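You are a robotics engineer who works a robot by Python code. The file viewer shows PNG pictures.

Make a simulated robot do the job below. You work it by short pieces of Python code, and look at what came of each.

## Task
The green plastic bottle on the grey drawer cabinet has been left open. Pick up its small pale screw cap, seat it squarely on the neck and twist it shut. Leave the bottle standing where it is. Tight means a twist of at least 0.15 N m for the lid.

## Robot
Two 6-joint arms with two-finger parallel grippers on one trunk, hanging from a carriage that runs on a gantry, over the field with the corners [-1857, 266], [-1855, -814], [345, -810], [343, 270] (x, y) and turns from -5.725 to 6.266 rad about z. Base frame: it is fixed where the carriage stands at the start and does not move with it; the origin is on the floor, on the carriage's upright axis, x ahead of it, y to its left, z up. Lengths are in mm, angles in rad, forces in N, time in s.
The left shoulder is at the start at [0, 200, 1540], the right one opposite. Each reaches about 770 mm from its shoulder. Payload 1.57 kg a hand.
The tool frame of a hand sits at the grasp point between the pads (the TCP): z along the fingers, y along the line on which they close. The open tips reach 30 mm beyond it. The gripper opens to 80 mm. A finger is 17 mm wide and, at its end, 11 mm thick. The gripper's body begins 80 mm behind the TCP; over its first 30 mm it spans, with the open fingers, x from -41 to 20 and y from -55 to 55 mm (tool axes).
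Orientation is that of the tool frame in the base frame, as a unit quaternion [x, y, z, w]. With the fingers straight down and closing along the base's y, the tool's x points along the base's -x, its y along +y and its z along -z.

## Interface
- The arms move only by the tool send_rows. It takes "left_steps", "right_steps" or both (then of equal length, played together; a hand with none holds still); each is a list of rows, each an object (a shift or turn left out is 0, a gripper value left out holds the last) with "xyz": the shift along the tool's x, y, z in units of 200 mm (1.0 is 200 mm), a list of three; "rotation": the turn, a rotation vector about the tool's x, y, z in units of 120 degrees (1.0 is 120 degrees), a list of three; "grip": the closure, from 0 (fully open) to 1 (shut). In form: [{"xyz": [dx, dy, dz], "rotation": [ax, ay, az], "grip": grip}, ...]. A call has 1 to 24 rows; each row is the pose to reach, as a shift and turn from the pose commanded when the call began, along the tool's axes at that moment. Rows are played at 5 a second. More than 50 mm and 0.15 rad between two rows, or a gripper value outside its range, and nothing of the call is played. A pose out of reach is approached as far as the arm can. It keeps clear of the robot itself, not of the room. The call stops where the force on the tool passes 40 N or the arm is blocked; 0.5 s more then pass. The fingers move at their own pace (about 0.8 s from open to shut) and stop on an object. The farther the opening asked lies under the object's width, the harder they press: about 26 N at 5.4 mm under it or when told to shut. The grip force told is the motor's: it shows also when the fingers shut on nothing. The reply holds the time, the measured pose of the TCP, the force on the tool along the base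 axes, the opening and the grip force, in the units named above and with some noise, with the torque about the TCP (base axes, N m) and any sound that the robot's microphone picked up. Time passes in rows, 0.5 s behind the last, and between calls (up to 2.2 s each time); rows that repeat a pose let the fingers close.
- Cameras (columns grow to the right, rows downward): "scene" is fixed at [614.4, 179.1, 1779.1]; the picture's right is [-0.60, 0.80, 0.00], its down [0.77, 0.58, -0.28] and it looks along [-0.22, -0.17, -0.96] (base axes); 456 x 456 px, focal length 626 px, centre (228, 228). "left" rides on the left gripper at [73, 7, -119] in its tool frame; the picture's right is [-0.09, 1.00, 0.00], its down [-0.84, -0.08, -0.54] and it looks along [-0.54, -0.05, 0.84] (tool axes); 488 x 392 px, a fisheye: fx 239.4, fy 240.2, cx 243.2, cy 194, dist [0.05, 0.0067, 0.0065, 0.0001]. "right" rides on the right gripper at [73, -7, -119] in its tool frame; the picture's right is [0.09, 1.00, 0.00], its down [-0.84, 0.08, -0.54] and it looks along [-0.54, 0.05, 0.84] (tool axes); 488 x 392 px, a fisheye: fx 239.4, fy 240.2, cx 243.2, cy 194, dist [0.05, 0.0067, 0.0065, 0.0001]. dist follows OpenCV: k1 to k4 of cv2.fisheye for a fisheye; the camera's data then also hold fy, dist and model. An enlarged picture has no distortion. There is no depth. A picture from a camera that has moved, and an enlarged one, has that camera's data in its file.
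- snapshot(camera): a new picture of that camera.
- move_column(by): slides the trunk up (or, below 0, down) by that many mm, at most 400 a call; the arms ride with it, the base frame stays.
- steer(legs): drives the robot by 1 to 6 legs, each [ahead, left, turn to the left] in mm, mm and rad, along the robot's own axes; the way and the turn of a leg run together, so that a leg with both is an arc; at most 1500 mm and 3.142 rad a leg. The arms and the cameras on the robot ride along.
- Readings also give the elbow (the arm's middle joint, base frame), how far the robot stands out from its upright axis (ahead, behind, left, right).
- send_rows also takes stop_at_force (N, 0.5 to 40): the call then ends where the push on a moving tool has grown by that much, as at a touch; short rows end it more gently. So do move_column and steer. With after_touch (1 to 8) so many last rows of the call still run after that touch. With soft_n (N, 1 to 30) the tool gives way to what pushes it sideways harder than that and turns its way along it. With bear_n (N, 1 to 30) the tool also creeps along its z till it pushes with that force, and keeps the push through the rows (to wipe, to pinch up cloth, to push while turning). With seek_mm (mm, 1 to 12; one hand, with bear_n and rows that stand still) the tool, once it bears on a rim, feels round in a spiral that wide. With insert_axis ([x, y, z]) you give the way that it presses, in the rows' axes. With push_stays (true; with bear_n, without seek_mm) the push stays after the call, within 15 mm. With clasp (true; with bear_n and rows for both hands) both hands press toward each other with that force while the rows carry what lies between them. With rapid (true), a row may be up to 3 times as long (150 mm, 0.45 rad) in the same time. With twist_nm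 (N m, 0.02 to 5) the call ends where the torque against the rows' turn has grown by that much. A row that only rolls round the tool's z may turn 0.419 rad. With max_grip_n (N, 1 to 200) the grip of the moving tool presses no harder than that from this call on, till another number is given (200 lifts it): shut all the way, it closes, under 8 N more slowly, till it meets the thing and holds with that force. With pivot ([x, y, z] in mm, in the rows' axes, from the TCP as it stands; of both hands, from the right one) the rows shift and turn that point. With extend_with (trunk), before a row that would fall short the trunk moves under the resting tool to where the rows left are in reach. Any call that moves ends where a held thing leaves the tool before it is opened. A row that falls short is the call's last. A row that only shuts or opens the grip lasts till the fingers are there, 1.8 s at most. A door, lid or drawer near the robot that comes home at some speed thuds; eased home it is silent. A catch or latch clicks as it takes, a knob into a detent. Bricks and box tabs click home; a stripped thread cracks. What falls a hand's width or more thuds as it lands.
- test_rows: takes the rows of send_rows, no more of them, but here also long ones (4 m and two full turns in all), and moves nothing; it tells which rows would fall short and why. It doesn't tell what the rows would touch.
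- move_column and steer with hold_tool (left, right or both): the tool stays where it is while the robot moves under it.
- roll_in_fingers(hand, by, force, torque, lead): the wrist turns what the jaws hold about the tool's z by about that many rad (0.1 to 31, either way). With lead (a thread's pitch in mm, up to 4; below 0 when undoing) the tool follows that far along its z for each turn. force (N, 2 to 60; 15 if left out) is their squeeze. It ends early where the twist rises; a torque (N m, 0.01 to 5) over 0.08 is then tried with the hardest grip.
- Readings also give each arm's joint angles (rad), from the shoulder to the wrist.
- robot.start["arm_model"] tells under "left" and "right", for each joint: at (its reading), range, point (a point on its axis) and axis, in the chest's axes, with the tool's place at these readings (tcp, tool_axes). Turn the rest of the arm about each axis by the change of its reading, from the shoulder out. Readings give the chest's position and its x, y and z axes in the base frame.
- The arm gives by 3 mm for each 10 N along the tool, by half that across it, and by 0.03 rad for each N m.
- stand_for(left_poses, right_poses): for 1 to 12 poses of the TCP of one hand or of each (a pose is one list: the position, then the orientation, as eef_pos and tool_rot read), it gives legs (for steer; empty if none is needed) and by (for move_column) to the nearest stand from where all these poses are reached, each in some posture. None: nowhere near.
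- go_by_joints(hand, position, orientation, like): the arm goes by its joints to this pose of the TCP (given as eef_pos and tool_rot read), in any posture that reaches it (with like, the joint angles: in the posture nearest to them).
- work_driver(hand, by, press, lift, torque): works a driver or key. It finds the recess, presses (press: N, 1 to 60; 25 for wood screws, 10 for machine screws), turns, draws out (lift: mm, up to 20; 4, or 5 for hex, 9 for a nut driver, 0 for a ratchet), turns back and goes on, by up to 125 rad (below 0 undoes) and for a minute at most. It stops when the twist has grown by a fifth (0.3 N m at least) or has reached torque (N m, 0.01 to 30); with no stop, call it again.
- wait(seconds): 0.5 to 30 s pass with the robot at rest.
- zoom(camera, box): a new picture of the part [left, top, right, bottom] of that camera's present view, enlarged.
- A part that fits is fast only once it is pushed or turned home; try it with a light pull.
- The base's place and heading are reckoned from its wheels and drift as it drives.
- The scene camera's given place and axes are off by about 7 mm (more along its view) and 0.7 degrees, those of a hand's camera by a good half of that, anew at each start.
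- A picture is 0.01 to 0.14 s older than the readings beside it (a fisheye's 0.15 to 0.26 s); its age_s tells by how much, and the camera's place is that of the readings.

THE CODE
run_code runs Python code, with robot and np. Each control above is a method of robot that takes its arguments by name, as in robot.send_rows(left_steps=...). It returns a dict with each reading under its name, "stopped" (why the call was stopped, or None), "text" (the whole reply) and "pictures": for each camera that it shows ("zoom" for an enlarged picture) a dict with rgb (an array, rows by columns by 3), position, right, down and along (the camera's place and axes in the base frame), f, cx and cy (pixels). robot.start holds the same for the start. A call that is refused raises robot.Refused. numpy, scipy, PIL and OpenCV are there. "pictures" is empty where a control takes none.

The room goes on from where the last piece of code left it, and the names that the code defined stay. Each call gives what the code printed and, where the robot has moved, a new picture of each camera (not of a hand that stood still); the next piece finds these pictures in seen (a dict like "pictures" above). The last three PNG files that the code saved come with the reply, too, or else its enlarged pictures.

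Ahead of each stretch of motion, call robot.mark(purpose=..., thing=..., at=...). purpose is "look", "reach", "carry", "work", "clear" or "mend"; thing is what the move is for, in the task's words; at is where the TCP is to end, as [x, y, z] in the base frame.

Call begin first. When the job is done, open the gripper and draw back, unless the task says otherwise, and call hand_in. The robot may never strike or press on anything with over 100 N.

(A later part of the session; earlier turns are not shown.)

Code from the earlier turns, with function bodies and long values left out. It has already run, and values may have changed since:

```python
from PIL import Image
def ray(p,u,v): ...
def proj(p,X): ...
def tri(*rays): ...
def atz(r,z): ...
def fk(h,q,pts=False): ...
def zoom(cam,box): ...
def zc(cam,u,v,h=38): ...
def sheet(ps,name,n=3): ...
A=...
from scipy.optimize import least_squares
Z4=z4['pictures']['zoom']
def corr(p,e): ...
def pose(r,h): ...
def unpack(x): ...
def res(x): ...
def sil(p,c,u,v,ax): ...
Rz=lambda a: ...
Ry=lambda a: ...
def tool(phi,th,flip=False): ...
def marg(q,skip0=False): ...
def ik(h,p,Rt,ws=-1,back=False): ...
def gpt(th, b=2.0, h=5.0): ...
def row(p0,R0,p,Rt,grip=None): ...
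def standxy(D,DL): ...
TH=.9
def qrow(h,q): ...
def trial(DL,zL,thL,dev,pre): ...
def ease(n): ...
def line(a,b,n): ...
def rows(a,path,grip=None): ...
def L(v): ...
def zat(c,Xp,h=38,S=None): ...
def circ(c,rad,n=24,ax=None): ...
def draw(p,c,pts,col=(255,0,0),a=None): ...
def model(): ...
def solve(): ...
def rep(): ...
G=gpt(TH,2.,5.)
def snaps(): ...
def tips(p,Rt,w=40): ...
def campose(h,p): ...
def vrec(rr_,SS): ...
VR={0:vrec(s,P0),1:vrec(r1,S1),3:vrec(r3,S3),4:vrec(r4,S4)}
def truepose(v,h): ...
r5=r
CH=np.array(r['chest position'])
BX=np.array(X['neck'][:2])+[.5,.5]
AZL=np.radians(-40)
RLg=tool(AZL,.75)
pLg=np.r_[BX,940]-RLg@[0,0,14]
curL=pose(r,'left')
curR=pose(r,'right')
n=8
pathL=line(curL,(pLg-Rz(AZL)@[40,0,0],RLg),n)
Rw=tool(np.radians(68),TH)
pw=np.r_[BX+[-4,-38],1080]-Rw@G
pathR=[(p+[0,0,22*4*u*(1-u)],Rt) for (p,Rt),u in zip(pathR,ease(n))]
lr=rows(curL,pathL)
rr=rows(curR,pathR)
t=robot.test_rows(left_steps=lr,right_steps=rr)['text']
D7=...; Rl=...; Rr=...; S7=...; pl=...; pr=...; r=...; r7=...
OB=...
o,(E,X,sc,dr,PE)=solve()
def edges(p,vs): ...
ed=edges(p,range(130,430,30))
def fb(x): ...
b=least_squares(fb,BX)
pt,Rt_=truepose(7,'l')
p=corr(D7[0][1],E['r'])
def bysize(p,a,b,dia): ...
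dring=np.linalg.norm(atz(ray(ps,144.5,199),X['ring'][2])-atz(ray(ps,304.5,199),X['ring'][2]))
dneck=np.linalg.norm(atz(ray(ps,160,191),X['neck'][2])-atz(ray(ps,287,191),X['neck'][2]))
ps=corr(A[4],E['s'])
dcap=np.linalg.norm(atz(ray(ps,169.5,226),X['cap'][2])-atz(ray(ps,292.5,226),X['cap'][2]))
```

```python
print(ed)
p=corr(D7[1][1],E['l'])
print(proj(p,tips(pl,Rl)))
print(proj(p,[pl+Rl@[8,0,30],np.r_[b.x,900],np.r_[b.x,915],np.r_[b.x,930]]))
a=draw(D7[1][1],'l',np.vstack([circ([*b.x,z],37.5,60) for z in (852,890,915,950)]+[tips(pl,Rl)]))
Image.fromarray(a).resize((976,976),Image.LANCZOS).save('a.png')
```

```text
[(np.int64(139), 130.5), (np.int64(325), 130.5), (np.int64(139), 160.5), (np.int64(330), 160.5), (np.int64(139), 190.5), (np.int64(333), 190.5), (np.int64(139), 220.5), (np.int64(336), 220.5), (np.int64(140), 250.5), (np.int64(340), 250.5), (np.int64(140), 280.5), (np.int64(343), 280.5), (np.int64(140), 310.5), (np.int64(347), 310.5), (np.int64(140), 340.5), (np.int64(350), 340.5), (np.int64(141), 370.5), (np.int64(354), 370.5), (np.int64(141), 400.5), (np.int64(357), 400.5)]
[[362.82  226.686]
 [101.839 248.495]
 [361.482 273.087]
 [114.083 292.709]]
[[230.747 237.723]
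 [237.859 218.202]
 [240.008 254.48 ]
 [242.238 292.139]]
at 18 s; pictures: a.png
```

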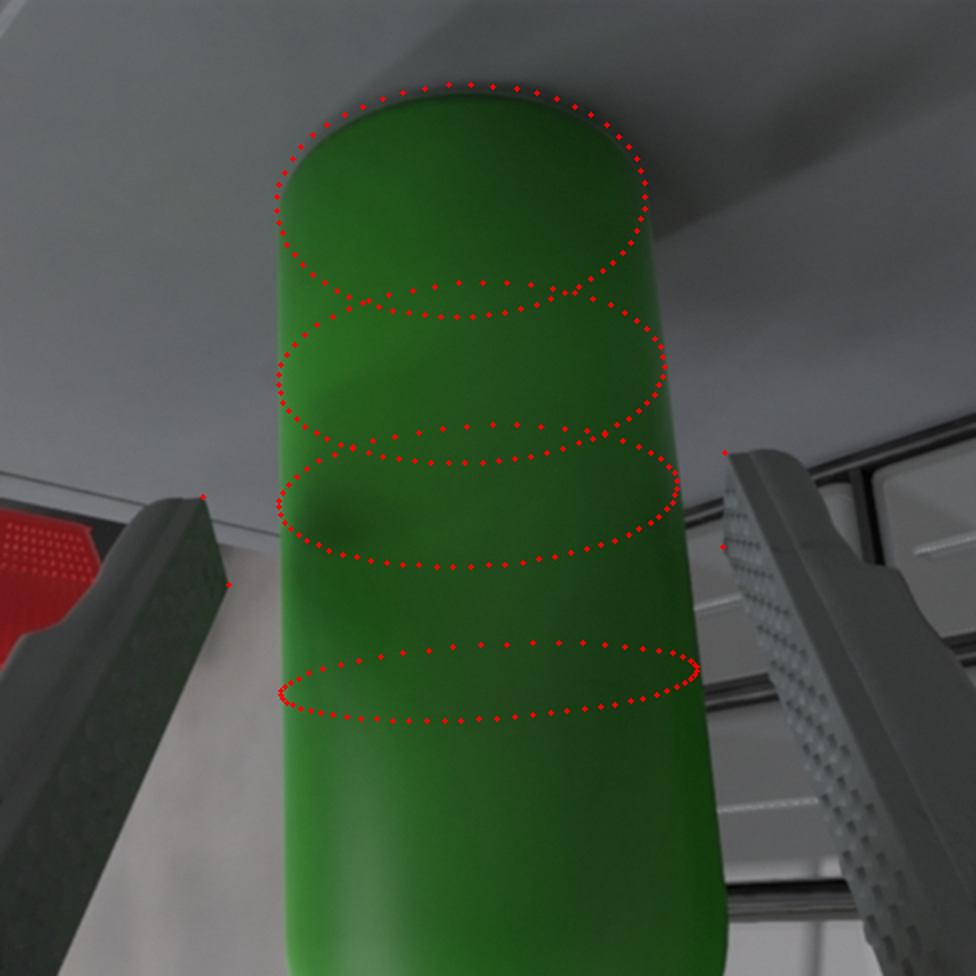

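```python
curL=pose(r,'left');tg=curL[0]+Rz(AZL)@[41,.6,0]
lr=rows(curL,line(curL,(tg,curL[1]),5));lr+=[dict(lr[-1]),dict(lr[-1],grip=1.0)]
robot.mark(purpose='reach',thing='green plastic bottle',at=L(tg))
r=robot.send_rows(left_steps=lr,max_grip_n=18);print(r['text']);r8=r
S8=snaps()
D8=[('r',zat('r',np.array(X['neck'])+[0,-10,0],50,S8)),('s',zat('s',np.array(X['neck'])+[0,-18,0],38,S8))]
pr,Rr=campose('right',S8['right']);print(pr)
sheet([draw(p,c,model()) for c,p in D8],'a.png',2)
```

```text
time: 20.9
left_eef_pos: [572.9, 142.6, 951.0]
left_tool_rot: [0.318, 0.874, -0.126, 0.346]
left_ft_force: [0.2, -0.2, 0.1]
left_mean force: [0.12, -0.04, 0.01]
left_wrist_torque: [-0.02, 0.01, -0.02]
left_gripper_width: 71.9
left_grasp_force: 14.9
left_joint angles: [0.323, 0.215, 0.0, 0.805, 0.934, -0.813, -1.62]
left_elbow: [277.6, 183.3, 1267.0]
right_eef_pos: [567.9, 81.6, 1100.2]
right_tool_rot: [-0.502, 0.747, 0.242, 0.361]
right_ft_force: [0.2, 0.0, 0.7]
right_mean force: [0.08, 0.19, -0.02]
right_wrist_torque: [-0.02, 0.02, 0.01]
right_gripper_width: 28.5
right_grasp_force: 26.2
right_joint angles: [-0.489, 0.29, 0.0, 1.276, 0.679, -0.918, -0.934]
right_elbow: [294.4, -191.2, 1277.2]
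left joints allow a turn about the tool's z of: [1.396, -4.538]
trunk travel left (down, up): [-635.0, 1.0]
robot x, y, heading: [185.0, -46.2, -0.0]
stands out: [434.0, 94.0, 345.0, 285.0]
chest position: [189.1, -48.3, 1556.6]
chest axes: [[1.0, 0.0014, 0.0], [-0.0014, 1.0, 0.0], [0.0, 0.0, 1.0]]
[ 566.421   82.449 1100.734]
at 21 s; pictures: scene, left, a.png
```

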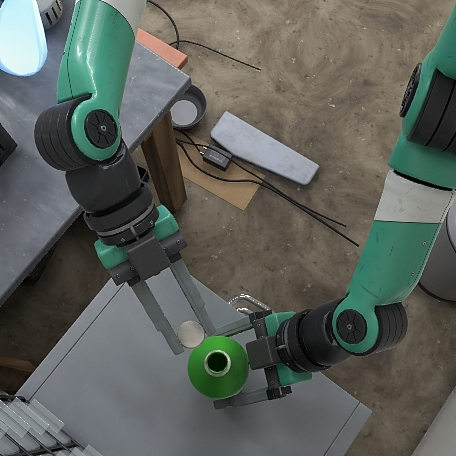

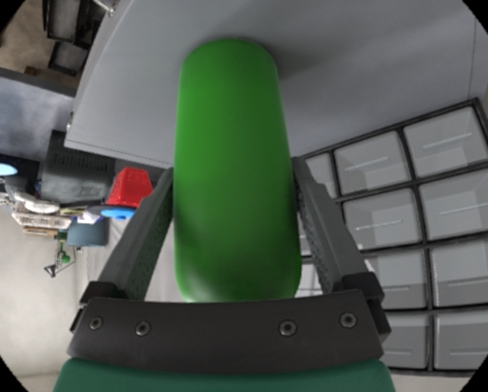

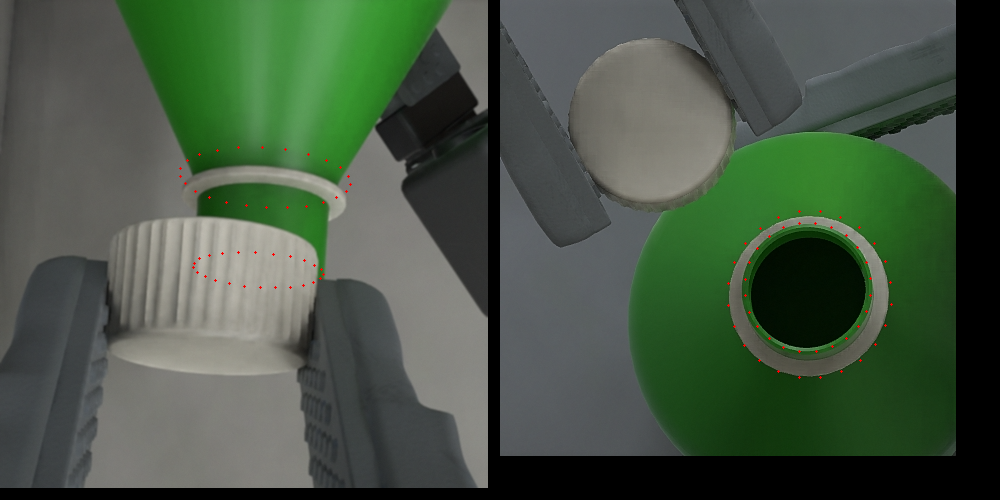

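```python
from scipy.ndimage import map_coordinates,gaussian_filter
def fitcirc(p,c,cen,rad,chan,sign,angs,w=1.5,show=None):
    a=p['rgb'].astype(float);im=gaussian_filter(chan(a),1.);q=corr(p,E[c]);cen=np.array(cen,float)
    for it in range(2):
        pts=[]
        for t in np.radians(angs):
            rs=np.linspace(rad-w,rad+w,61);P=cen+np.outer(rs,[np.cos(t),np.sin(t),0]);uv=proj(q,P)
            v=map_coordinates(im,[uv[:,1]-.5,uv[:,0]-.5],order=1);pts.append(P[np.argmax(sign*np.gradient(v))])
        pts=np.array(pts)
        f=least_squares(lambda x:np.linalg.norm(pts[:,:2]-x[:2],axis=1)-x[2],[*cen[:2],rad],loss='soft_l1',f_scale=.1)
        cen[:2]=f.x[:2];rad=f.x[2]
    return cen,rad,pts
ps=corr(D8[1][1],E['s']);prc=corr(D8[0][1],E['r'])
ct,_=tri(ray(ps,149.5,119),ray(prc,210,353));rg,_2=tri(ray(ps,309,296),ray(prc,264,195));print(ct,_,rg,_2)
ZR=X['ring'][2];ZN=X['neck'][2];zc_=ZR+ct[2]-rg[2]
c1,ra1,pt1=fitcirc(D8[1][1],'s',atz(ray(ps,149.5,119),zc_),14.6,lambda a:a[...,0],-1,np.arange(120,330,6))
c2,ra2,pt2=fitcirc(D8[1][1],'s',atz(ray(ps,309,296),ZR),14.8,lambda a:a[...,0],-1,np.arange(0,360,6))
print(c1,ra1,c2,ra2,'cap bottom over neck',zc_-16-ZN, 'cap mid in tool',Rr.T@(c1-[0,0,8]-truepose(7,'r')[0]))
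ftc=[atz(ray(ps,*uv),zc_-16+3+16*np.sin(TH)) for uv in ((110,225),(258,137))];print(ftc,Rz(-np.radians(68))@(c1-np.mean(ftc,0)),'expected',-(16*np.cos(TH)+2))
Image.fromarray(draw(D8[1][1],'s',np.vstack([pt1,pt2,circ([*c2[:2],ZN],11.45)]))).resize((912,912),Image.LANCZOS).save('a.png')
```

```text
[ 572.34    96.412 1088.406] [0.5, 0.5] [ 578.315  135.085 1051.916] [0.2, 0.2]
[ 572.503   95.518 1085.801] 13.84622952613585 [ 578.396  134.765 1049.311] 14.599586407983095 cap bottom over neck 3.9623455172154536 cap mid in tool [ 6.259  0.011 25.075]
[array([ 591.452,  101.733, 1085.334]), array([ 563.565,  113.134, 1085.334])] [-12.923   0.177   0.467] expected -11.94575949233063
at 21 s; pictures: a.png
```

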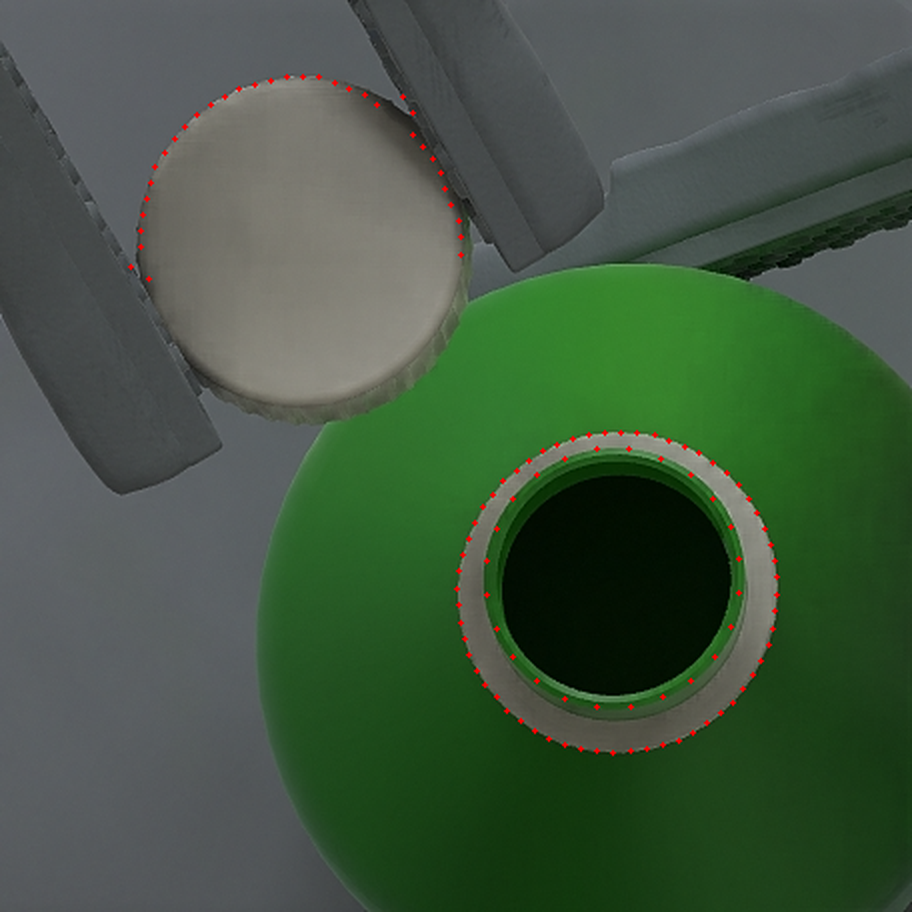

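```python
G=np.array([5.9,0,24.6])
UP=pose(r5,'right')[1].T@[0,0,1];print('cap axis in tool',UP,tool(0,TH).T@[0,0,1])
cur=pose(r,'right');cc=cur[0]+cur[1]@G+[5.8,39.1,1.0]
Rt=tool(np.radians(76),TH)
rr=rows(cur,line(cur,(cc-Rt@G,Rt),4))
t=robot.test_rows(right_steps=rr)['text'];print(t)
robot.mark(purpose='carry',thing='screw cap',at=L(cc-Rt@G-[0,0,16]))
r=robot.send_rows(right_steps=rr);print(r['text']);r9=r
def look(name='a.png'):
    a=zoom('right',[200,105,285,190]);b=zoom('scene',[180,322,256,398]);sheet([a,b],name,2);return a,b
a9,b9=look()
sheet([a9,draw(b9,'s',np.vstack([circ([578.2,135.0,1086.5],14.4,36)]))],'a.png',2)
print(pose(r,'right')[1]@UP,pose(r,'right')[0]+pose(r,'right')[1]@G,cc)
```

```text
cap axis in tool [-0.783  0.001 -0.622] [-0.783  0.    -0.622]
every row is in reach
time: 22.3
left_eef_pos: [572.9, 142.7, 951.0]
left_tool_rot: [0.318, 0.874, -0.126, 0.346]
left_ft_force: [0.1, -0.6, -0.3]
left_wrist_torque: [-0.01, 0.0, 0.01]
left_gripper_width: 72.5
left_grasp_force: 14.8
left_joint angles: [0.323, 0.215, 0.0, 0.805, 0.934, -0.812, -1.62]
left_elbow: [277.6, 183.3, 1267.0]
right_eef_pos: [574.8, 120.2, 1101.5]
right_tool_rot: [-0.556, 0.708, 0.267, 0.343]
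right_ft_force: [0.0, 0.4, 0.2]
right_wrist_torque: [0.02, 0.03, 0.0]
right_gripper_width: 28.5
right_grasp_force: 26.0
right_joint angles: [-0.518, 0.463, 0.0, 1.002, 0.792, -0.922, -1.129]
right_elbow: [333.9, -166.7, 1297.4]
right joints allow a turn about the tool's z of: [4.014, -1.745]
trunk travel left (down, up): [-635.0, 1.0]
robot x, y, heading: [185.0, -46.2, -0.0]
stands out: [434.0, 94.0, 345.0, 286.0]
chest position: [189.1, -48.3, 1556.6]
chest axes: [[1.0, 0.0014, 0.0], [-0.0014, 1.0, 0.0], [0.0, 0.0, 1.0]]
[-0.004  0.001  1.   ] [ 578.587  135.329 1081.582] [ 579.615  135.132 1081.283]
at 22 s; pictures: scene, right, a.png
```

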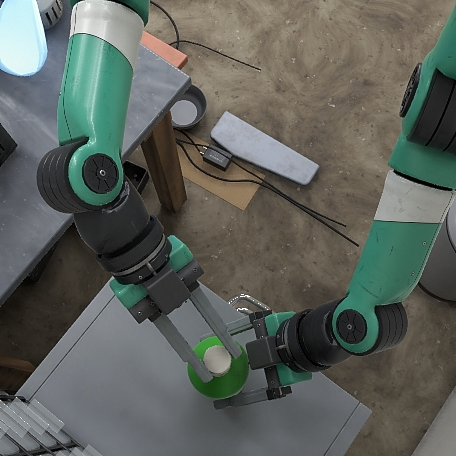

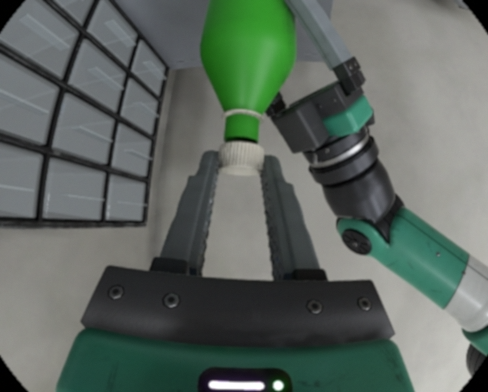

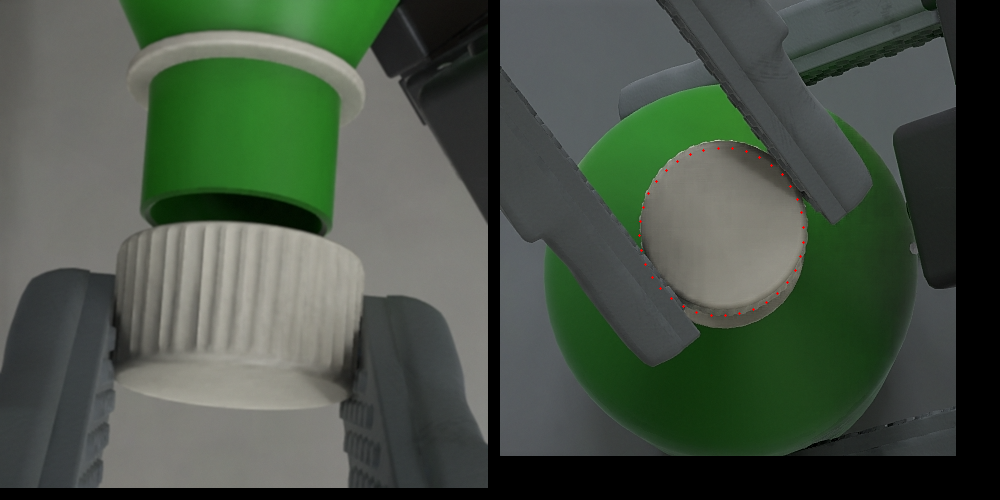

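```python
cur=pose(r,'right')
zs=[2,4,6,8]+list(np.arange(9.2,20.5,1.1))
rr=rows(cur,[(cur[0]+[.9,.55,-z],cur[1]) for z in zs])
r=robot.send_rows(right_steps=rr,stop_at_force=4);print(r['text'],r['stopped']);r10=r
a10,b10=look()
sheet([a10,draw(b10,'s',np.vstack([circ([578.2,135.0,1086.5+r['right_eef_pos'][2]-cur[0][2]],14.4,36)]))],'a.png',2)
```

```text
time: 25.6
left_eef_pos: [573.3, 142.9, 951.0]
left_tool_rot: [0.318, 0.874, -0.126, 0.346]
left_ft_force: [-0.2, 0.3, 0.3]
left_wrist_torque: [-0.03, 0.05, 0.01]
left_gripper_width: 72.5
left_grasp_force: 14.8
left_joint angles: [0.323, 0.216, 0.0, 0.801, 0.934, -0.813, -1.618]
left_elbow: [277.6, 183.3, 1267.0]
right_eef_pos: [576.1, 121.2, 1085.9]
right_tool_rot: [-0.556, 0.708, 0.27, 0.341]
right_ft_force: [-0.6, 0.7, 0.6]
right_wrist_torque: [0.03, 0.08, -0.06]
right_gripper_width: 28.5
right_grasp_force: 26.4
right_joint angles: [-0.517, 0.503, 0.0, 0.867, 0.85, -0.864, -1.218]
right_elbow: [338.9, -160.9, 1306.3]
right joints allow a turn about the tool's z of: [4.189, -1.745]
trunk travel left (down, up): [-635.0, 1.0]
robot x, y, heading: [185.0, -46.2, -0.0]
stands out: [435.0, 94.0, 346.0, 286.0]
chest position: [189.1, -48.3, 1556.6]
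chest axes: [[1.0, 0.0014, 0.0], [-0.0014, 1.0, 0.0], [0.0, 0.0, 1.0]]
stopped in row 14 (right hand): the force on the tool changed by as much as was asked; the commanded pose now lies on the row's line, as far along as the tool got stopped in row 14 (right hand): the force on the tool changed by as much as was asked; the commanded pose now lies on the row's line, as far along as the tool got
at 26 s; pictures: scene, right, a.png
```

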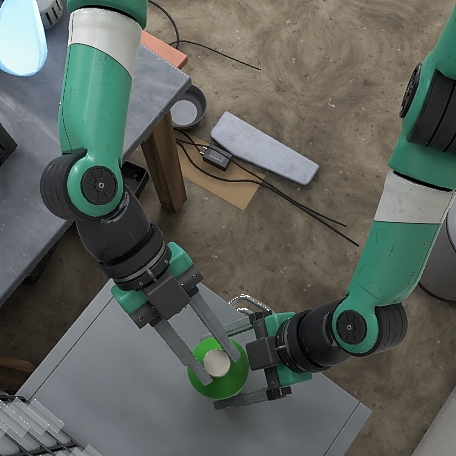

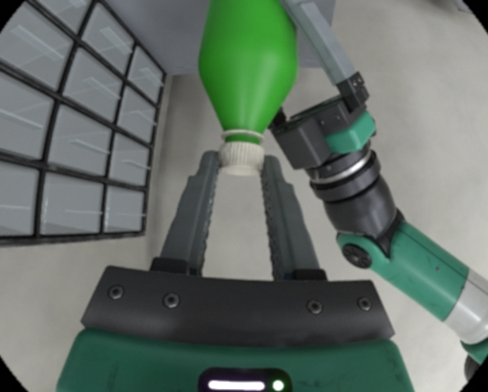

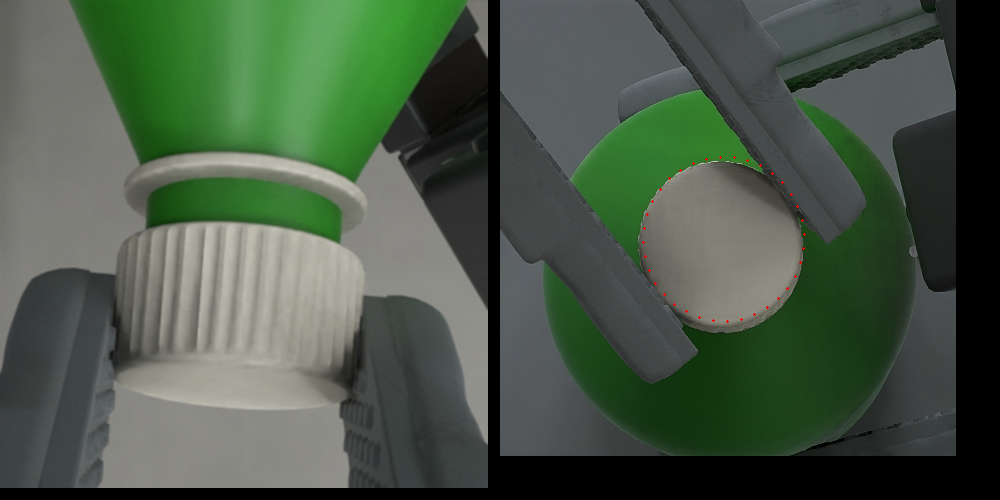

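```python
def azof(Rt): return np.degrees(np.arctan2(Rt[1,2],Rt[0,2]))
def arc(c0,c1,a0,a1,n):
    out=[]
    for u in ease(n):
        Rt=tool(np.radians(a0+(a1-a0)*u),TH);out.append((c0+(c1-c0)*u-Rt@G,Rt))
    return out
def state(r):
    p,Rt=pose(r,'right');c=p+Rt@G;F=np.array(r.get('right_mean force',r['right_ft_force']));T=np.array(r['right_wrist_torque'])+np.cross((p-c)/1000,F)
    pl_=np.array(r['left_eef_pos']);FL=np.array(r.get('left_mean force',r['left_ft_force']));TL=np.array(r['left_wrist_torque'])+np.cross((pl_-np.r_[c[:2],940])/1000,FL)
    print('stop',r['stopped'],'| az %.1f'%azof(Rt),'c',c,'F',F,'T',T,'| FL',FL,'TL',TL,'| w',r['right_gripper_width'],r['right_grasp_force'],r['left_gripper_width'],r['left_grasp_force'],'q',r['right_joint angles'],[l for l in r['text'].split('\n') if 'sound' in l or 'heard' in l or 'short' in l])
    return c
cur=pose(r,'right');cA=state(r)
rr=rows(cur,arc(cA+[-.2,-.1,-.6],cA+[-.2,-.1,-1.2],azof(cur[1]),6,12))
t=robot.test_rows(right_steps=rr)['text'];print(t)
if 'every row' in t:
    robot.mark(purpose='work',thing='screw cap',at=L(cA-tool(np.radians(6),TH)@G))
    r=robot.send_rows(right_steps=rr,stop_at_force=12,twist_nm=.3);print(r['text']);cB=state(r)
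    a11,b11=look()
```

```text
stop stopped in row 14 (right hand): the force on the tool changed by as much as was asked; the commanded pose now lies on the row's line, as far along as the tool got | az 76.5 c [ 579.716  136.381 1065.989] F [-0.6  0.7  0.6] T [ 0.007  0.07  -0.072] | FL [-0.2  0.3  0.3] TL [-0.031  0.05   0.009] | w 28.5 26.4 72.5 14.8 q [-0.517, 0.503, 0.0, 0.867, 0.85, -0.864, -1.218] []
every row is in reach
time: 28.6
left_eef_pos: [573.1, 142.6, 951.8]
left_tool_rot: [0.319, 0.873, -0.125, 0.347]
left_ft_force: [-0.7, -0.8, 0.0]
left_wrist_torque: [0.11, -0.05, -0.02]
left_gripper_width: 72.5
left_grasp_force: 15.4
left_joint angles: [0.321, 0.215, 0.0, 0.805, 0.934, -0.81, -1.621]
left_elbow: [277.6, 183.3, 1267.0]
right_eef_pos: [564.2, 134.5, 1086.0]
right_tool_rot: [-0.045, 0.899, 0.023, 0.435]
right_ft_force: [-0.4, 0.4, 3.4]
right_wrist_torque: [0.05, 0.02, 0.05]
right_gripper_width: 28.5
right_grasp_force: 26.3
right_joint angles: [-1.065, 0.602, 0.0, 0.675, -0.944, -0.916, 1.431]
right_elbow: [288.2, -73.8, 1322.3]
right joints allow a turn about the tool's z of: [0.873, -4.363]
trunk travel left (down, up): [-635.0, 1.0]
robot x, y, heading: [185.0, -46.2, -0.0]
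stands out: [435.0, 94.0, 345.0, 287.0]
chest position: [189.1, -48.2, 1556.6]
chest axes: [[1.0, 0.0014, 0.0001], [-0.0014, 1.0, 0.0001], [-0.0001, -0.0001, 1.0]]
stop None | az 5.9 c [ 579.747  136.121 1066.109] F [-0.4  0.4  3.4] T [0.037 0.065 0.043] | FL [-0.7 -0.8  0. ] TL [ 0.119 -0.058 -0.01 ] | w 28.5 26.3 72.5 15.4 q [-1.065, 0.602, 0.0, 0.675, -0.944, -0.916, 1.431] []
at 29 s; pictures: scene, right, a.png
```

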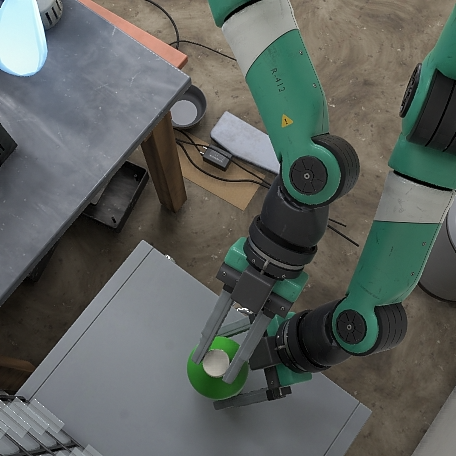

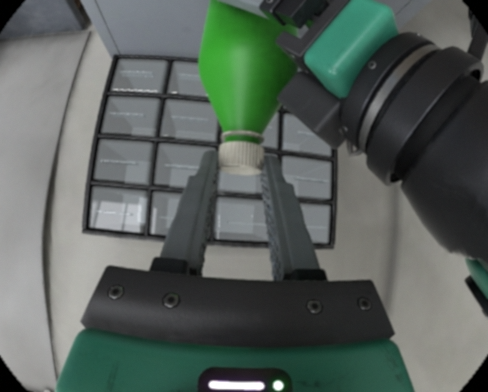

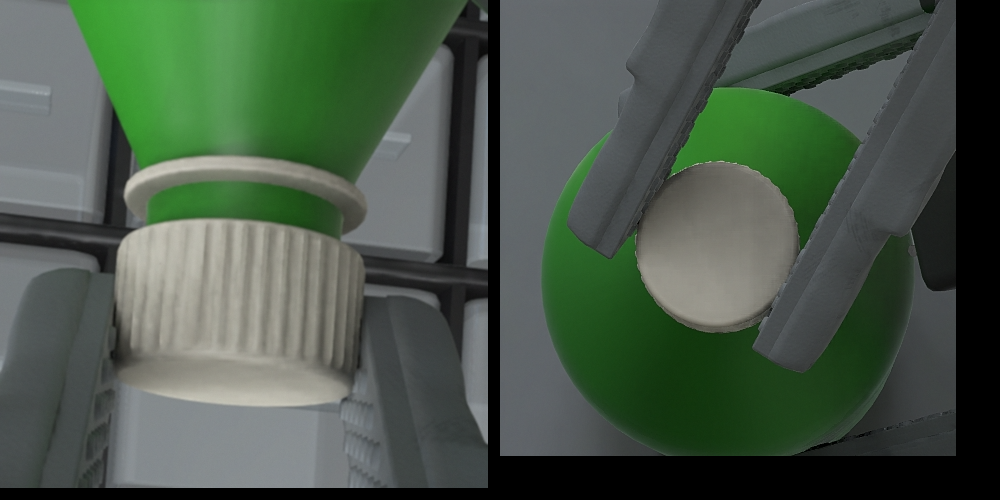

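```python
cmd={'c':cA+[-.2,-.1,-1.2],'az':6.}
def cmdpose():
    Rt=tool(np.radians(cmd['az']),TH);return cmd['c']-Rt@G,Rt
def back(dc=(0,0,0),az=81.):
    global r
    c1=cmd['c']+dc
    rr=[{'grip':.52}]+rows(cmdpose(),arc(cmd['c'],c1,cmd['az'],az,12))
    rr+=[dict(rr[-1]),dict(rr[-1],grip=1.)]
    t=robot.test_rows(right_steps=rr)['text']
    assert 'every row' in t,t
    robot.mark(purpose='work',thing='screw cap',at=L(c1-tool(np.radians(az),TH)@G))
    r=robot.send_rows(right_steps=rr);cmd.update(c=c1,az=az);state(r)
def twist(dc=(0,0,-.7),az=6.,nm=.25,n=13):
    global r
    c1=cmd['c']+dc
    rr=rows(cmdpose(),arc(cmd['c'],c1,cmd['az'],az,n))
    robot.mark(purpose='work',thing='screw cap',at=L(c1-tool(np.radians(az),TH)@G))
    r=robot.send_rows(right_steps=rr,stop_at_force=14,twist_nm=nm);cmd.update(c=c1,az=az);state(r)
back((.1,0,.6));print(r['text'])
a12,b12=look()
```

```text
stop None | az 80.3 c [ 580.665  136.608 1065.014] F [ 0.09  0.15 -0.22] T [-0.02  -0.019 -0.039] | FL [-0.15 -0.21  0.58] TL [ 0.006 -0.067  0.003] | w 28.5 25.9 72.5 15.0 q [-0.496, 0.565, 0.0, 0.742, 0.918, -0.892, -1.365] []
time: 32.6
left_eef_pos: [572.8, 142.6, 951.7]
left_tool_rot: [0.317, 0.874, -0.124, 0.347]
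left_ft_force: [-0.6, 1.1, 0.5]
left_mean force: [-0.15, -0.21, 0.58]
left_wrist_torque: [0.0, -0.07, 0.0]
left_gripper_width: 72.5
left_grasp_force: 15.0
left_joint angles: [0.323, 0.215, 0.0, 0.803, 0.935, -0.812, -1.621]
left_elbow: [277.6, 183.3, 1267.0]
right_eef_pos: [578.0, 121.2, 1084.9]
right_tool_rot: [-0.583, 0.686, 0.28, 0.334]
right_ft_force: [-0.4, 0.4, 0.1]
right_mean force: [0.09, 0.15, -0.22]
right_wrist_torque: [-0.02, -0.02, -0.04]
right_gripper_width: 28.5
right_grasp_force: 25.9
right_joint angles: [-0.496, 0.565, 0.0, 0.742, 0.918, -0.892, -1.365]
right_elbow: [361.0, -155.2, 1320.8]
right joints allow a turn about the tool's z of: [4.363, -1.571]
trunk travel left (down, up): [-635.0, 1.0]
robot x, y, heading: [185.0, -46.2, -0.0]
stands out: [434.0, 94.0, 345.0, 285.0]
chest position: [189.1, -48.3, 1556.6]
chest axes: [[1.0, 0.0014, 0.0], [-0.0014, 1.0, 0.0], [0.0, 0.0, 1.0]]
at 33 s; pictures: scene, right, a.png
```

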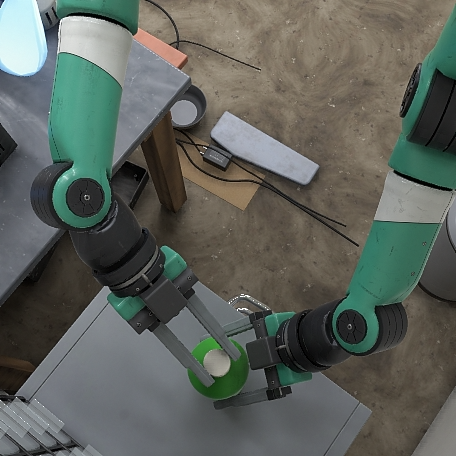

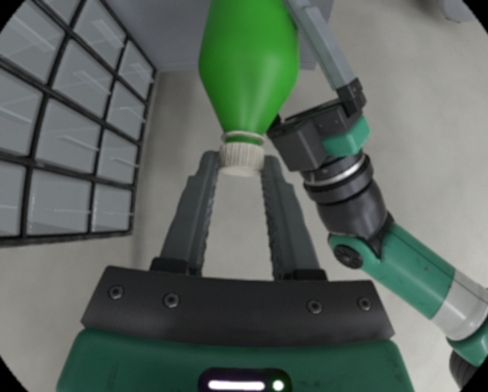

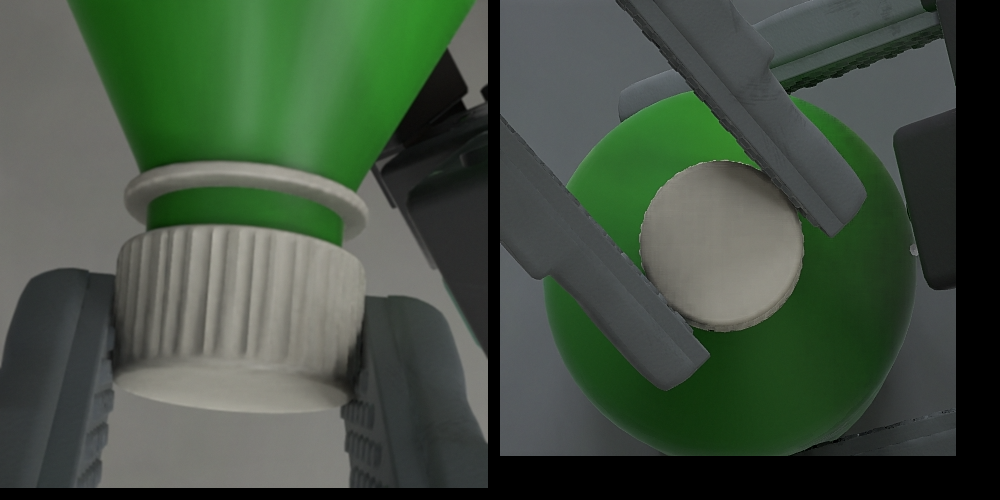

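```python
twist((0,0,-.6))
a13,b13=look()
```

```text
stop None | az 5.4 c [ 580.546  136.539 1064.273] F [1.3 0.1 1.1] T [-0.024  0.013  0.04 ] | FL [-0.3 -0.4  0.3] TL [ 0.026 -0.211 -0.065] | w 28.5 25.9 72.2 15.2 q [-1.068, 0.616, 0.0, 0.641, -0.965, -0.911, 1.454] []
at 36 s; pictures: scene, right, a.png
```

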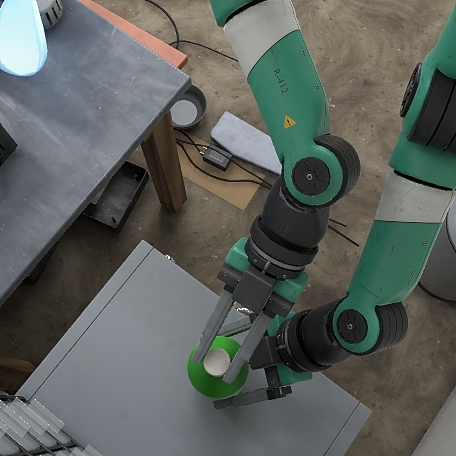

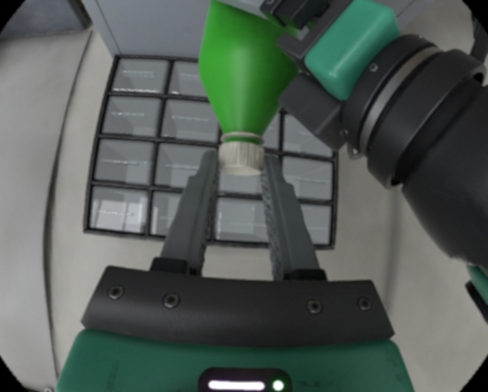

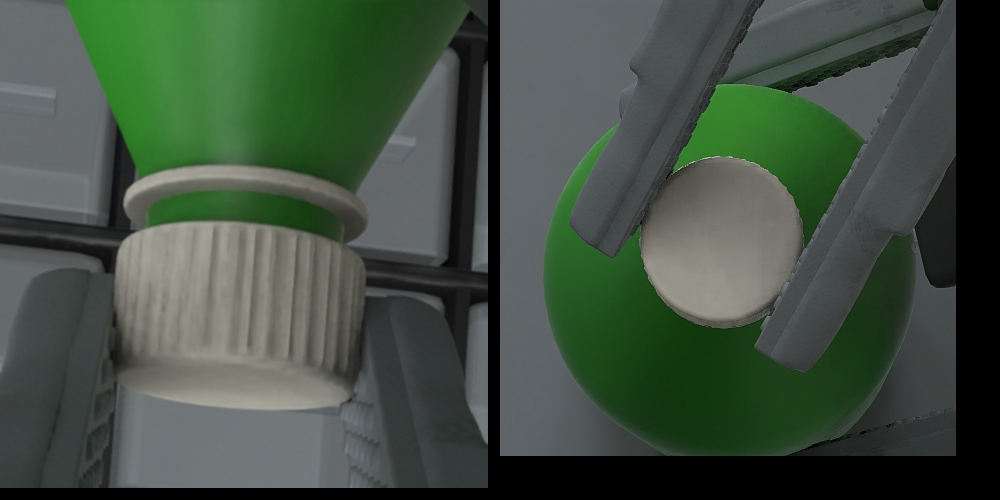

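```python
back((-.2,-.5,.1))
if r['stopped'] is None: twist((0,0,-.7))
a14,b14=look()
```

```text
stop None | az 80.8 c [ 580.29   135.201 1064.286] F [0.05 0.04 0.02] T [-0.041 -0.029 -0.009] | FL [-0.22  0.01  0.08] TL [0.001 0.008 0.002] | w 28.5 25.9 72.2 14.9 q [-0.49, 0.56, 0.0, 0.756, 0.913, -0.902, -1.354] []
stop None | az 5.8 c [ 581.097  136.968 1065.866] F [-0.3 -0.6  4. ] T [-0.004  0.096  0.029] | FL [ 0.5  1.4 -0.2] TL [-0.087 -0.016 -0.024] | w 28.8 26.1 72.2 14.7 q [-1.066, 0.611, 0.0, 0.658, -0.948, -0.916, 1.438] []
at 44 s; pictures: scene, a.png
```

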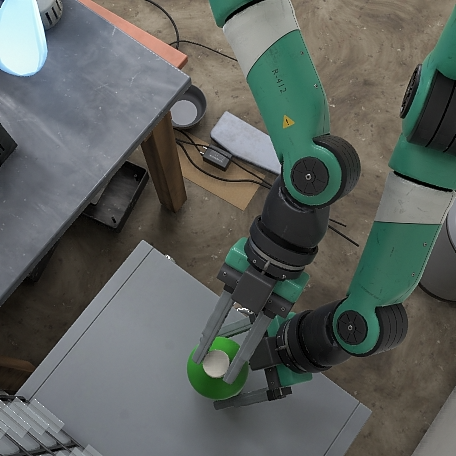

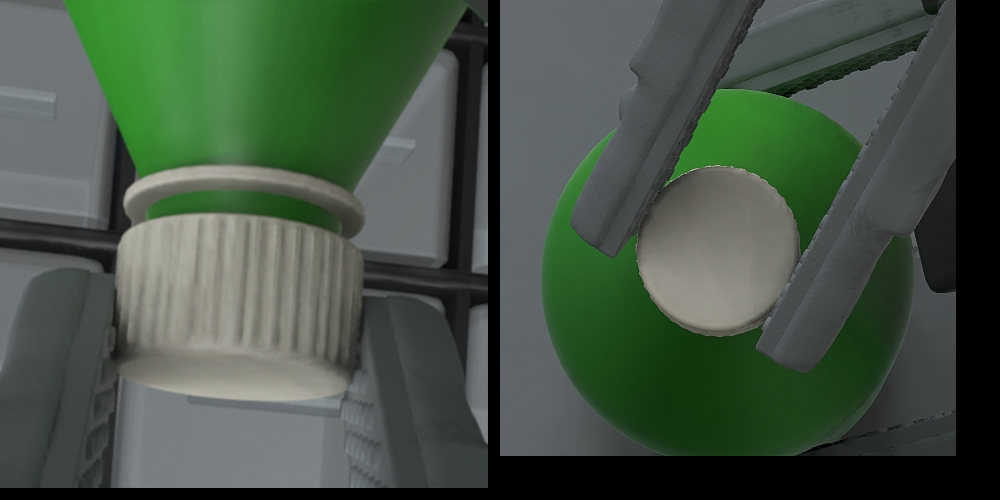

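```python
back((0,.3,-.1))
if r['stopped'] is None: twist((0,0,-.6))
a15,b15=look()
```

```text
stop None | az 80.8 c [ 581.68   134.991 1063.977] F [-0.01  0.1   0.02] T [ 0.018 -0.03   0.01 ] | FL [-0.18  0.02  0.43] TL [-0.007 -0.028  0.011] | w 28.9 25.8 72.1 14.9 q [-0.492, 0.572, 0.0, 0.73, 0.92, -0.895, -1.368] []
stop stopped in row 10 (right hand): the torque grew by the amount asked; the commanded pose is now the measured one | az 26.5 c [ 581.217  135.193 1063.506] F [1.5 1.2 0.3] T [-0.006 -0.046 -0.276] | FL [-1.5  0.1  1.1] TL [ 0.108 -0.078  0.251] | w 28.8 26.4 71.3 12.7 q [-0.934, 0.367, 0.0, 1.08, -0.602, -0.689, 0.787] []
at 51 s; pictures: scene, right, a.png
```

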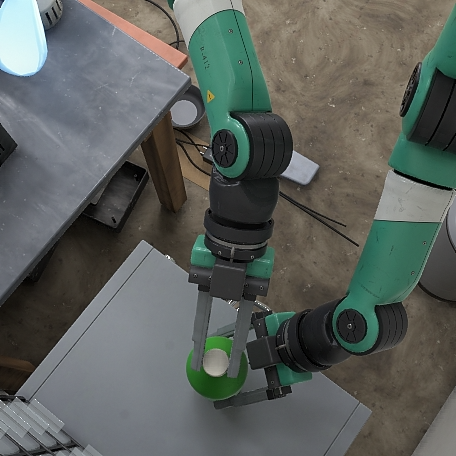

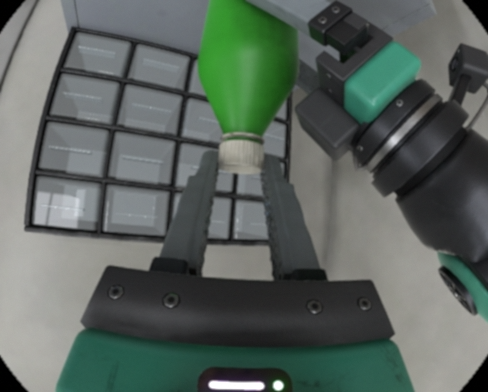

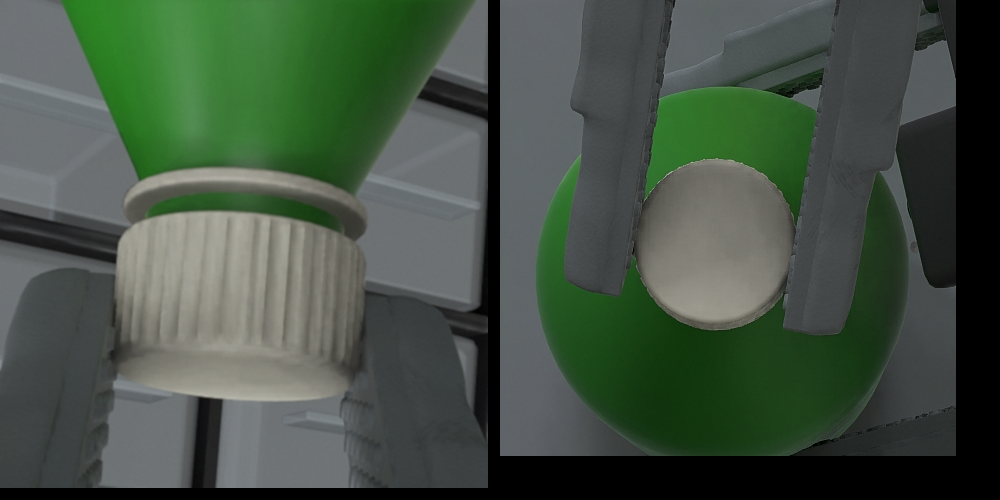

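```python
print(r['text']);print(r.keys())
```

```text
time: 50.7
left_eef_pos: [572.9, 143.3, 951.5]
left_tool_rot: [0.322, 0.872, -0.122, 0.347]
left_ft_force: [-1.5, 0.1, 1.1]
left_wrist_torque: [0.1, -0.07, 0.24]
left_gripper_width: 71.3
left_grasp_force: 12.7
left_joint angles: [0.323, 0.211, 0.0, 0.81, 0.93, -0.812, -1.625]
left_elbow: [279.7, 182.6, 1266.9]
right_eef_pos: [567.1, 128.2, 1083.3]
right_tool_rot: [-0.209, 0.874, 0.099, 0.427]
right_ft_force: [1.5, 1.2, 0.3]
right_wrist_torque: [0.02, -0.08, -0.27]
right_gripper_width: 28.8
right_grasp_force: 26.4
right_joint angles: [-0.934, 0.367, 0.0, 1.08, -0.602, -0.689, 0.787]
right_elbow: [270.6, -133.9, 1287.5]
right joints allow a turn about the tool's z of: [2.269, -3.665]
trunk travel left (down, up): [-635.0, 1.0]
robot x, y, heading: [185.0, -46.2, -0.0]
stands out: [434.0, 94.0, 345.0, 288.0]
chest position: [189.1, -48.3, 1556.6]
chest axes: [[1.0, 0.0014, 0.0001], [-0.0014, 1.0, -0.0001], [-0.0001, 0.0001, 1.0]]
stopped in row 10 (right hand): the torque grew by the amount asked; the commanded pose is now the measured one
dict_keys(['stopped', 'text', 'time', 'left_eef_pos', 'left_tool_rot', 'left_ft_force', 'left_wrist_torque', 'left_gripper_width', 'left_grasp_force', 'left_joint angles', 'left_elbow', 'right_eef_pos', 'right_tool_rot', 'right_ft_force', 'right_wrist_torque', 'right_gripper_width', 'right_grasp_force', 'right_joint angles', 'right_elbow', "right joints allow a turn about the tool's z of", 'trunk travel left (down, up)', 'robot x, y, heading', 'stands out', 'chest position', 'chest axes', 'stopped in row 10 (right hand)', 'pictures'])
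at 51 s; pictures: none, as the robot has not moved
```

```python
p_,R_=pose(r,'right');cmd.update(c=p_+R_@G,az=azof(R_))
def snug(d,n=4):
    global r
    rr=rows(cmdpose(),arc(cmd['c'],cmd['c'],cmd['az'],cmd['az']-d,n))
    robot.mark(purpose='work',thing='screw cap',at=L(cmd['c']-tool(np.radians(cmd['az']-d),TH)@G))
    r=robot.send_rows(right_steps=rr);cmd['az']-=d;state(r);print(r['text'].split('\n')[-1])
snug(4,5)
a16,b16=look()
```

```text
stop None | az 23.5 c [ 579.753  136.015 1065.289] F [ 0.4 -1.7  1.8] T [-0.138 -0.076  0.247] | FL [ 0.5  2.7 -0.2] TL [-0.105  0.015 -0.272] | w 28.8 26.2 71.0 14.7 q [-0.96, 0.389, 0.0, 1.047, -0.668, -0.728, 0.885] []
chest axes: [[1.0, 0.0014, 0.0], [-0.0014, 1.0, 0.0], [0.0, 0.0, 1.0]]
at 52 s; pictures: scene, a.png
```

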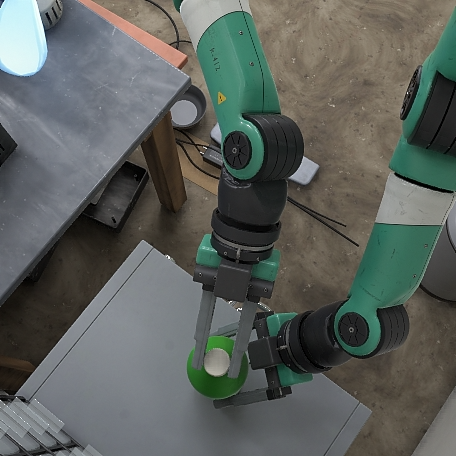

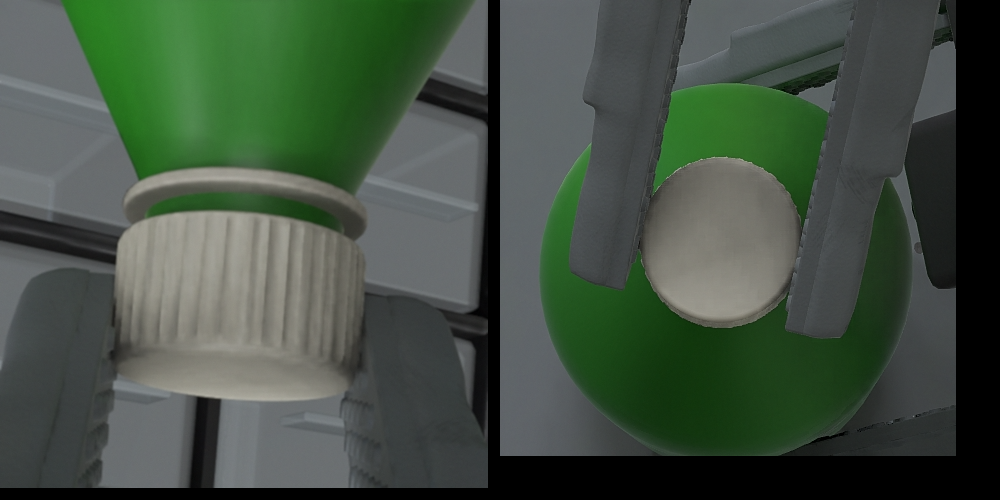

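```python
p_,R_=pose(r,'right')
rr=[{'grip':.45}]+[{'xyz':[0,0,-65*float(u)/200],'grip':max(0,.45-.15*i)} for i,u in enumerate(ease(4))]
tg=(p_+Rz(np.radians(35))@[-62,0,22],tool(np.radians(35),TH))
rr=[{'grip':.45}]+[dict(a,grip=max(0.,.45-.15*i)) for i,a in enumerate(rows((p_,R_),line((p_,R_),tg,5)))]
t=robot.test_rows(right_steps=rr)['text'];print(t)
if 'every row' in t:
    robot.mark(purpose='clear',thing='screw cap',at=L(tg[0]))
    r=robot.send_rows(right_steps=rr);print(r['text'])
    a17,b17=look()
```

```text
every row is in reach
time: 54.2
left_eef_pos: [572.9, 142.5, 952.4]
left_tool_rot: [0.324, 0.871, -0.125, 0.348]
left_ft_force: [0.0, -0.2, -0.9]
left_wrist_torque: [0.0, 0.03, 0.02]
left_gripper_width: 71.0
left_grasp_force: 14.5
left_joint angles: [0.328, 0.218, 0.0, 0.798, 0.937, -0.82, -1.641]
left_elbow: [283.5, 183.3, 1267.8]
right_eef_pos: [515.0, 94.3, 1106.7]
right_tool_rot: [-0.267, 0.86, 0.129, 0.415]
right_ft_force: [-0.1, 1.0, -0.3]
right_wrist_torque: [0.0, 0.02, -0.01]
right_gripper_width: 80.1
right_grasp_force: 0.0
right_joint angles: [-0.929, 0.106, 0.0, 1.553, -0.353, -0.82, 0.456]
right_elbow: [227.8, -192.1, 1255.8]
right joints allow a turn about the tool's z of: [2.443, -3.316]
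trunk travel left (down, up): [-635.0, 1.0]
robot x, y, heading: [185.0, -46.2, -0.0]
stands out: [434.0, 94.0, 347.0, 288.0]
chest position: [189.1, -48.3, 1556.6]
chest axes: [[1.0, 0.0014, 0.0], [-0.0014, 1.0, 0.0], [0.0, 0.0, 1.0]]
at 54 s; pictures: scene, right, a.png
```

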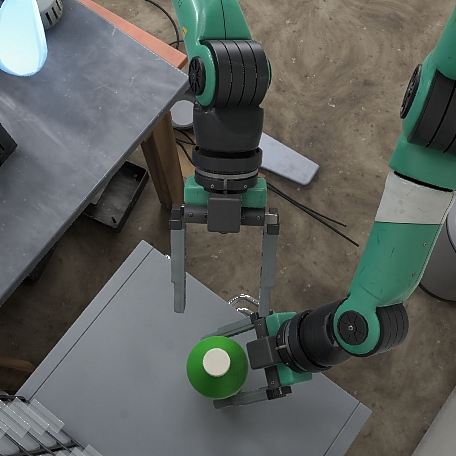

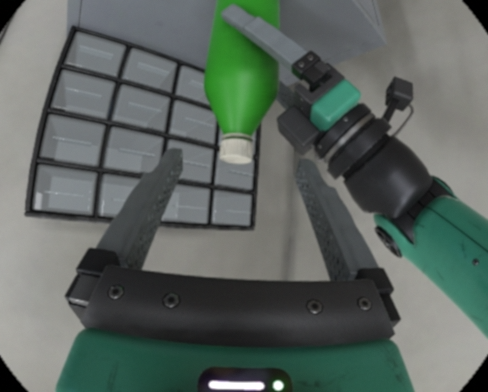

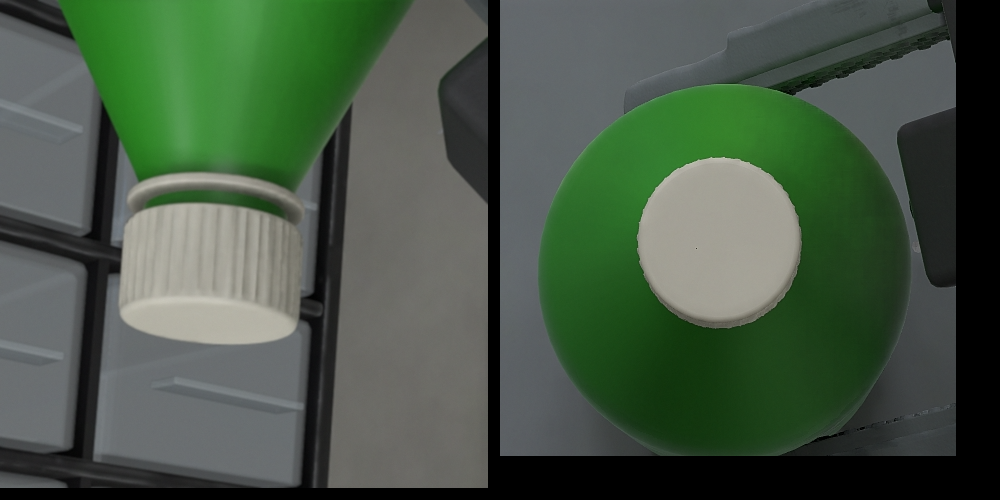

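```python
p_,R_=pose(r,'left');a_=np.radians(azof(R_))
path=[(p_-Rz(a_)@[d,0,0],Rz(np.radians(e))@R_) for d,e in ((8,0),(22,0),(40,0),(60,3),(78,7),(92,10),(100,12))]
for p2,R2 in path: print(ik('left',p2-CH,R2)[3:6],np.linalg.norm(tips(p2,R2)[:,:2]-BX,axis=1).min())
lr=[{'grip':0.}]+rows((p_,R_),path)
t=robot.test_rows(left_steps=lr)['text'];print(t)
if 'every row' in t:
    robot.mark(purpose='clear',thing='green plastic bottle',at=L(path[-1][0]))
    r=robot.send_rows(left_steps=lr);print(r['text'])
    a18,b18=look()
    sheet([a18,b18,zoom('scene',[130,290,270,430])],'a.png')
```

```text
[ 0.826  0.93  -0.842] 38.2315223881093
[ 0.871  0.917 -0.882] 38.65053077018787
[ 0.918  0.903 -0.932] 44.72338236240704
[ 0.999  0.89  -0.95 ] 55.15917200377391
[ 1.072  0.883 -0.948] 66.26965230144648
[ 1.119  0.88  -0.948] 76.11115067095614
[ 1.145  0.879 -0.943] 81.82349889128828
every row is in reach
time: 56.6
left_eef_pos: [495.3, 206.1, 951.4]
left_tool_rot: [0.23, 0.9, -0.09, 0.359]
left_ft_force: [-0.9, -0.4, -0.3]
left_wrist_torque: [-0.03, -0.02, 0.01]
left_gripper_width: 79.9
left_grasp_force: 0.0
left_joint angles: [0.648, -0.047, 0.0, 1.145, 0.88, -0.948, -1.634]
left_elbow: [204.4, 163.3, 1249.9]
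right_eef_pos: [515.1, 94.3, 1106.7]
right_tool_rot: [-0.268, 0.86, 0.129, 0.415]
right_ft_force: [-0.5, -0.3, -0.1]
right_wrist_torque: [0.01, -0.01, -0.03]
right_gripper_width: 80.1
right_grasp_force: 0.1
right_joint angles: [-0.929, 0.106, 0.0, 1.553, -0.353, -0.819, 0.454]
right_elbow: [227.8, -192.1, 1255.8]
left joints allow a turn about the tool's z of: [1.396, -4.538]
trunk travel left (down, up): [-635.0, 1.0]
robot x, y, heading: [185.0, -46.2, -0.0]
stands out: [379.0, 94.0, 381.0, 288.0]
chest position: [189.1, -48.3, 1556.6]
chest axes: [[1.0, 0.0014, 0.0], [-0.0014, 1.0, 0.0], [0.0, 0.0, 1.0]]
at 57 s; pictures: scene, left, a.png
```

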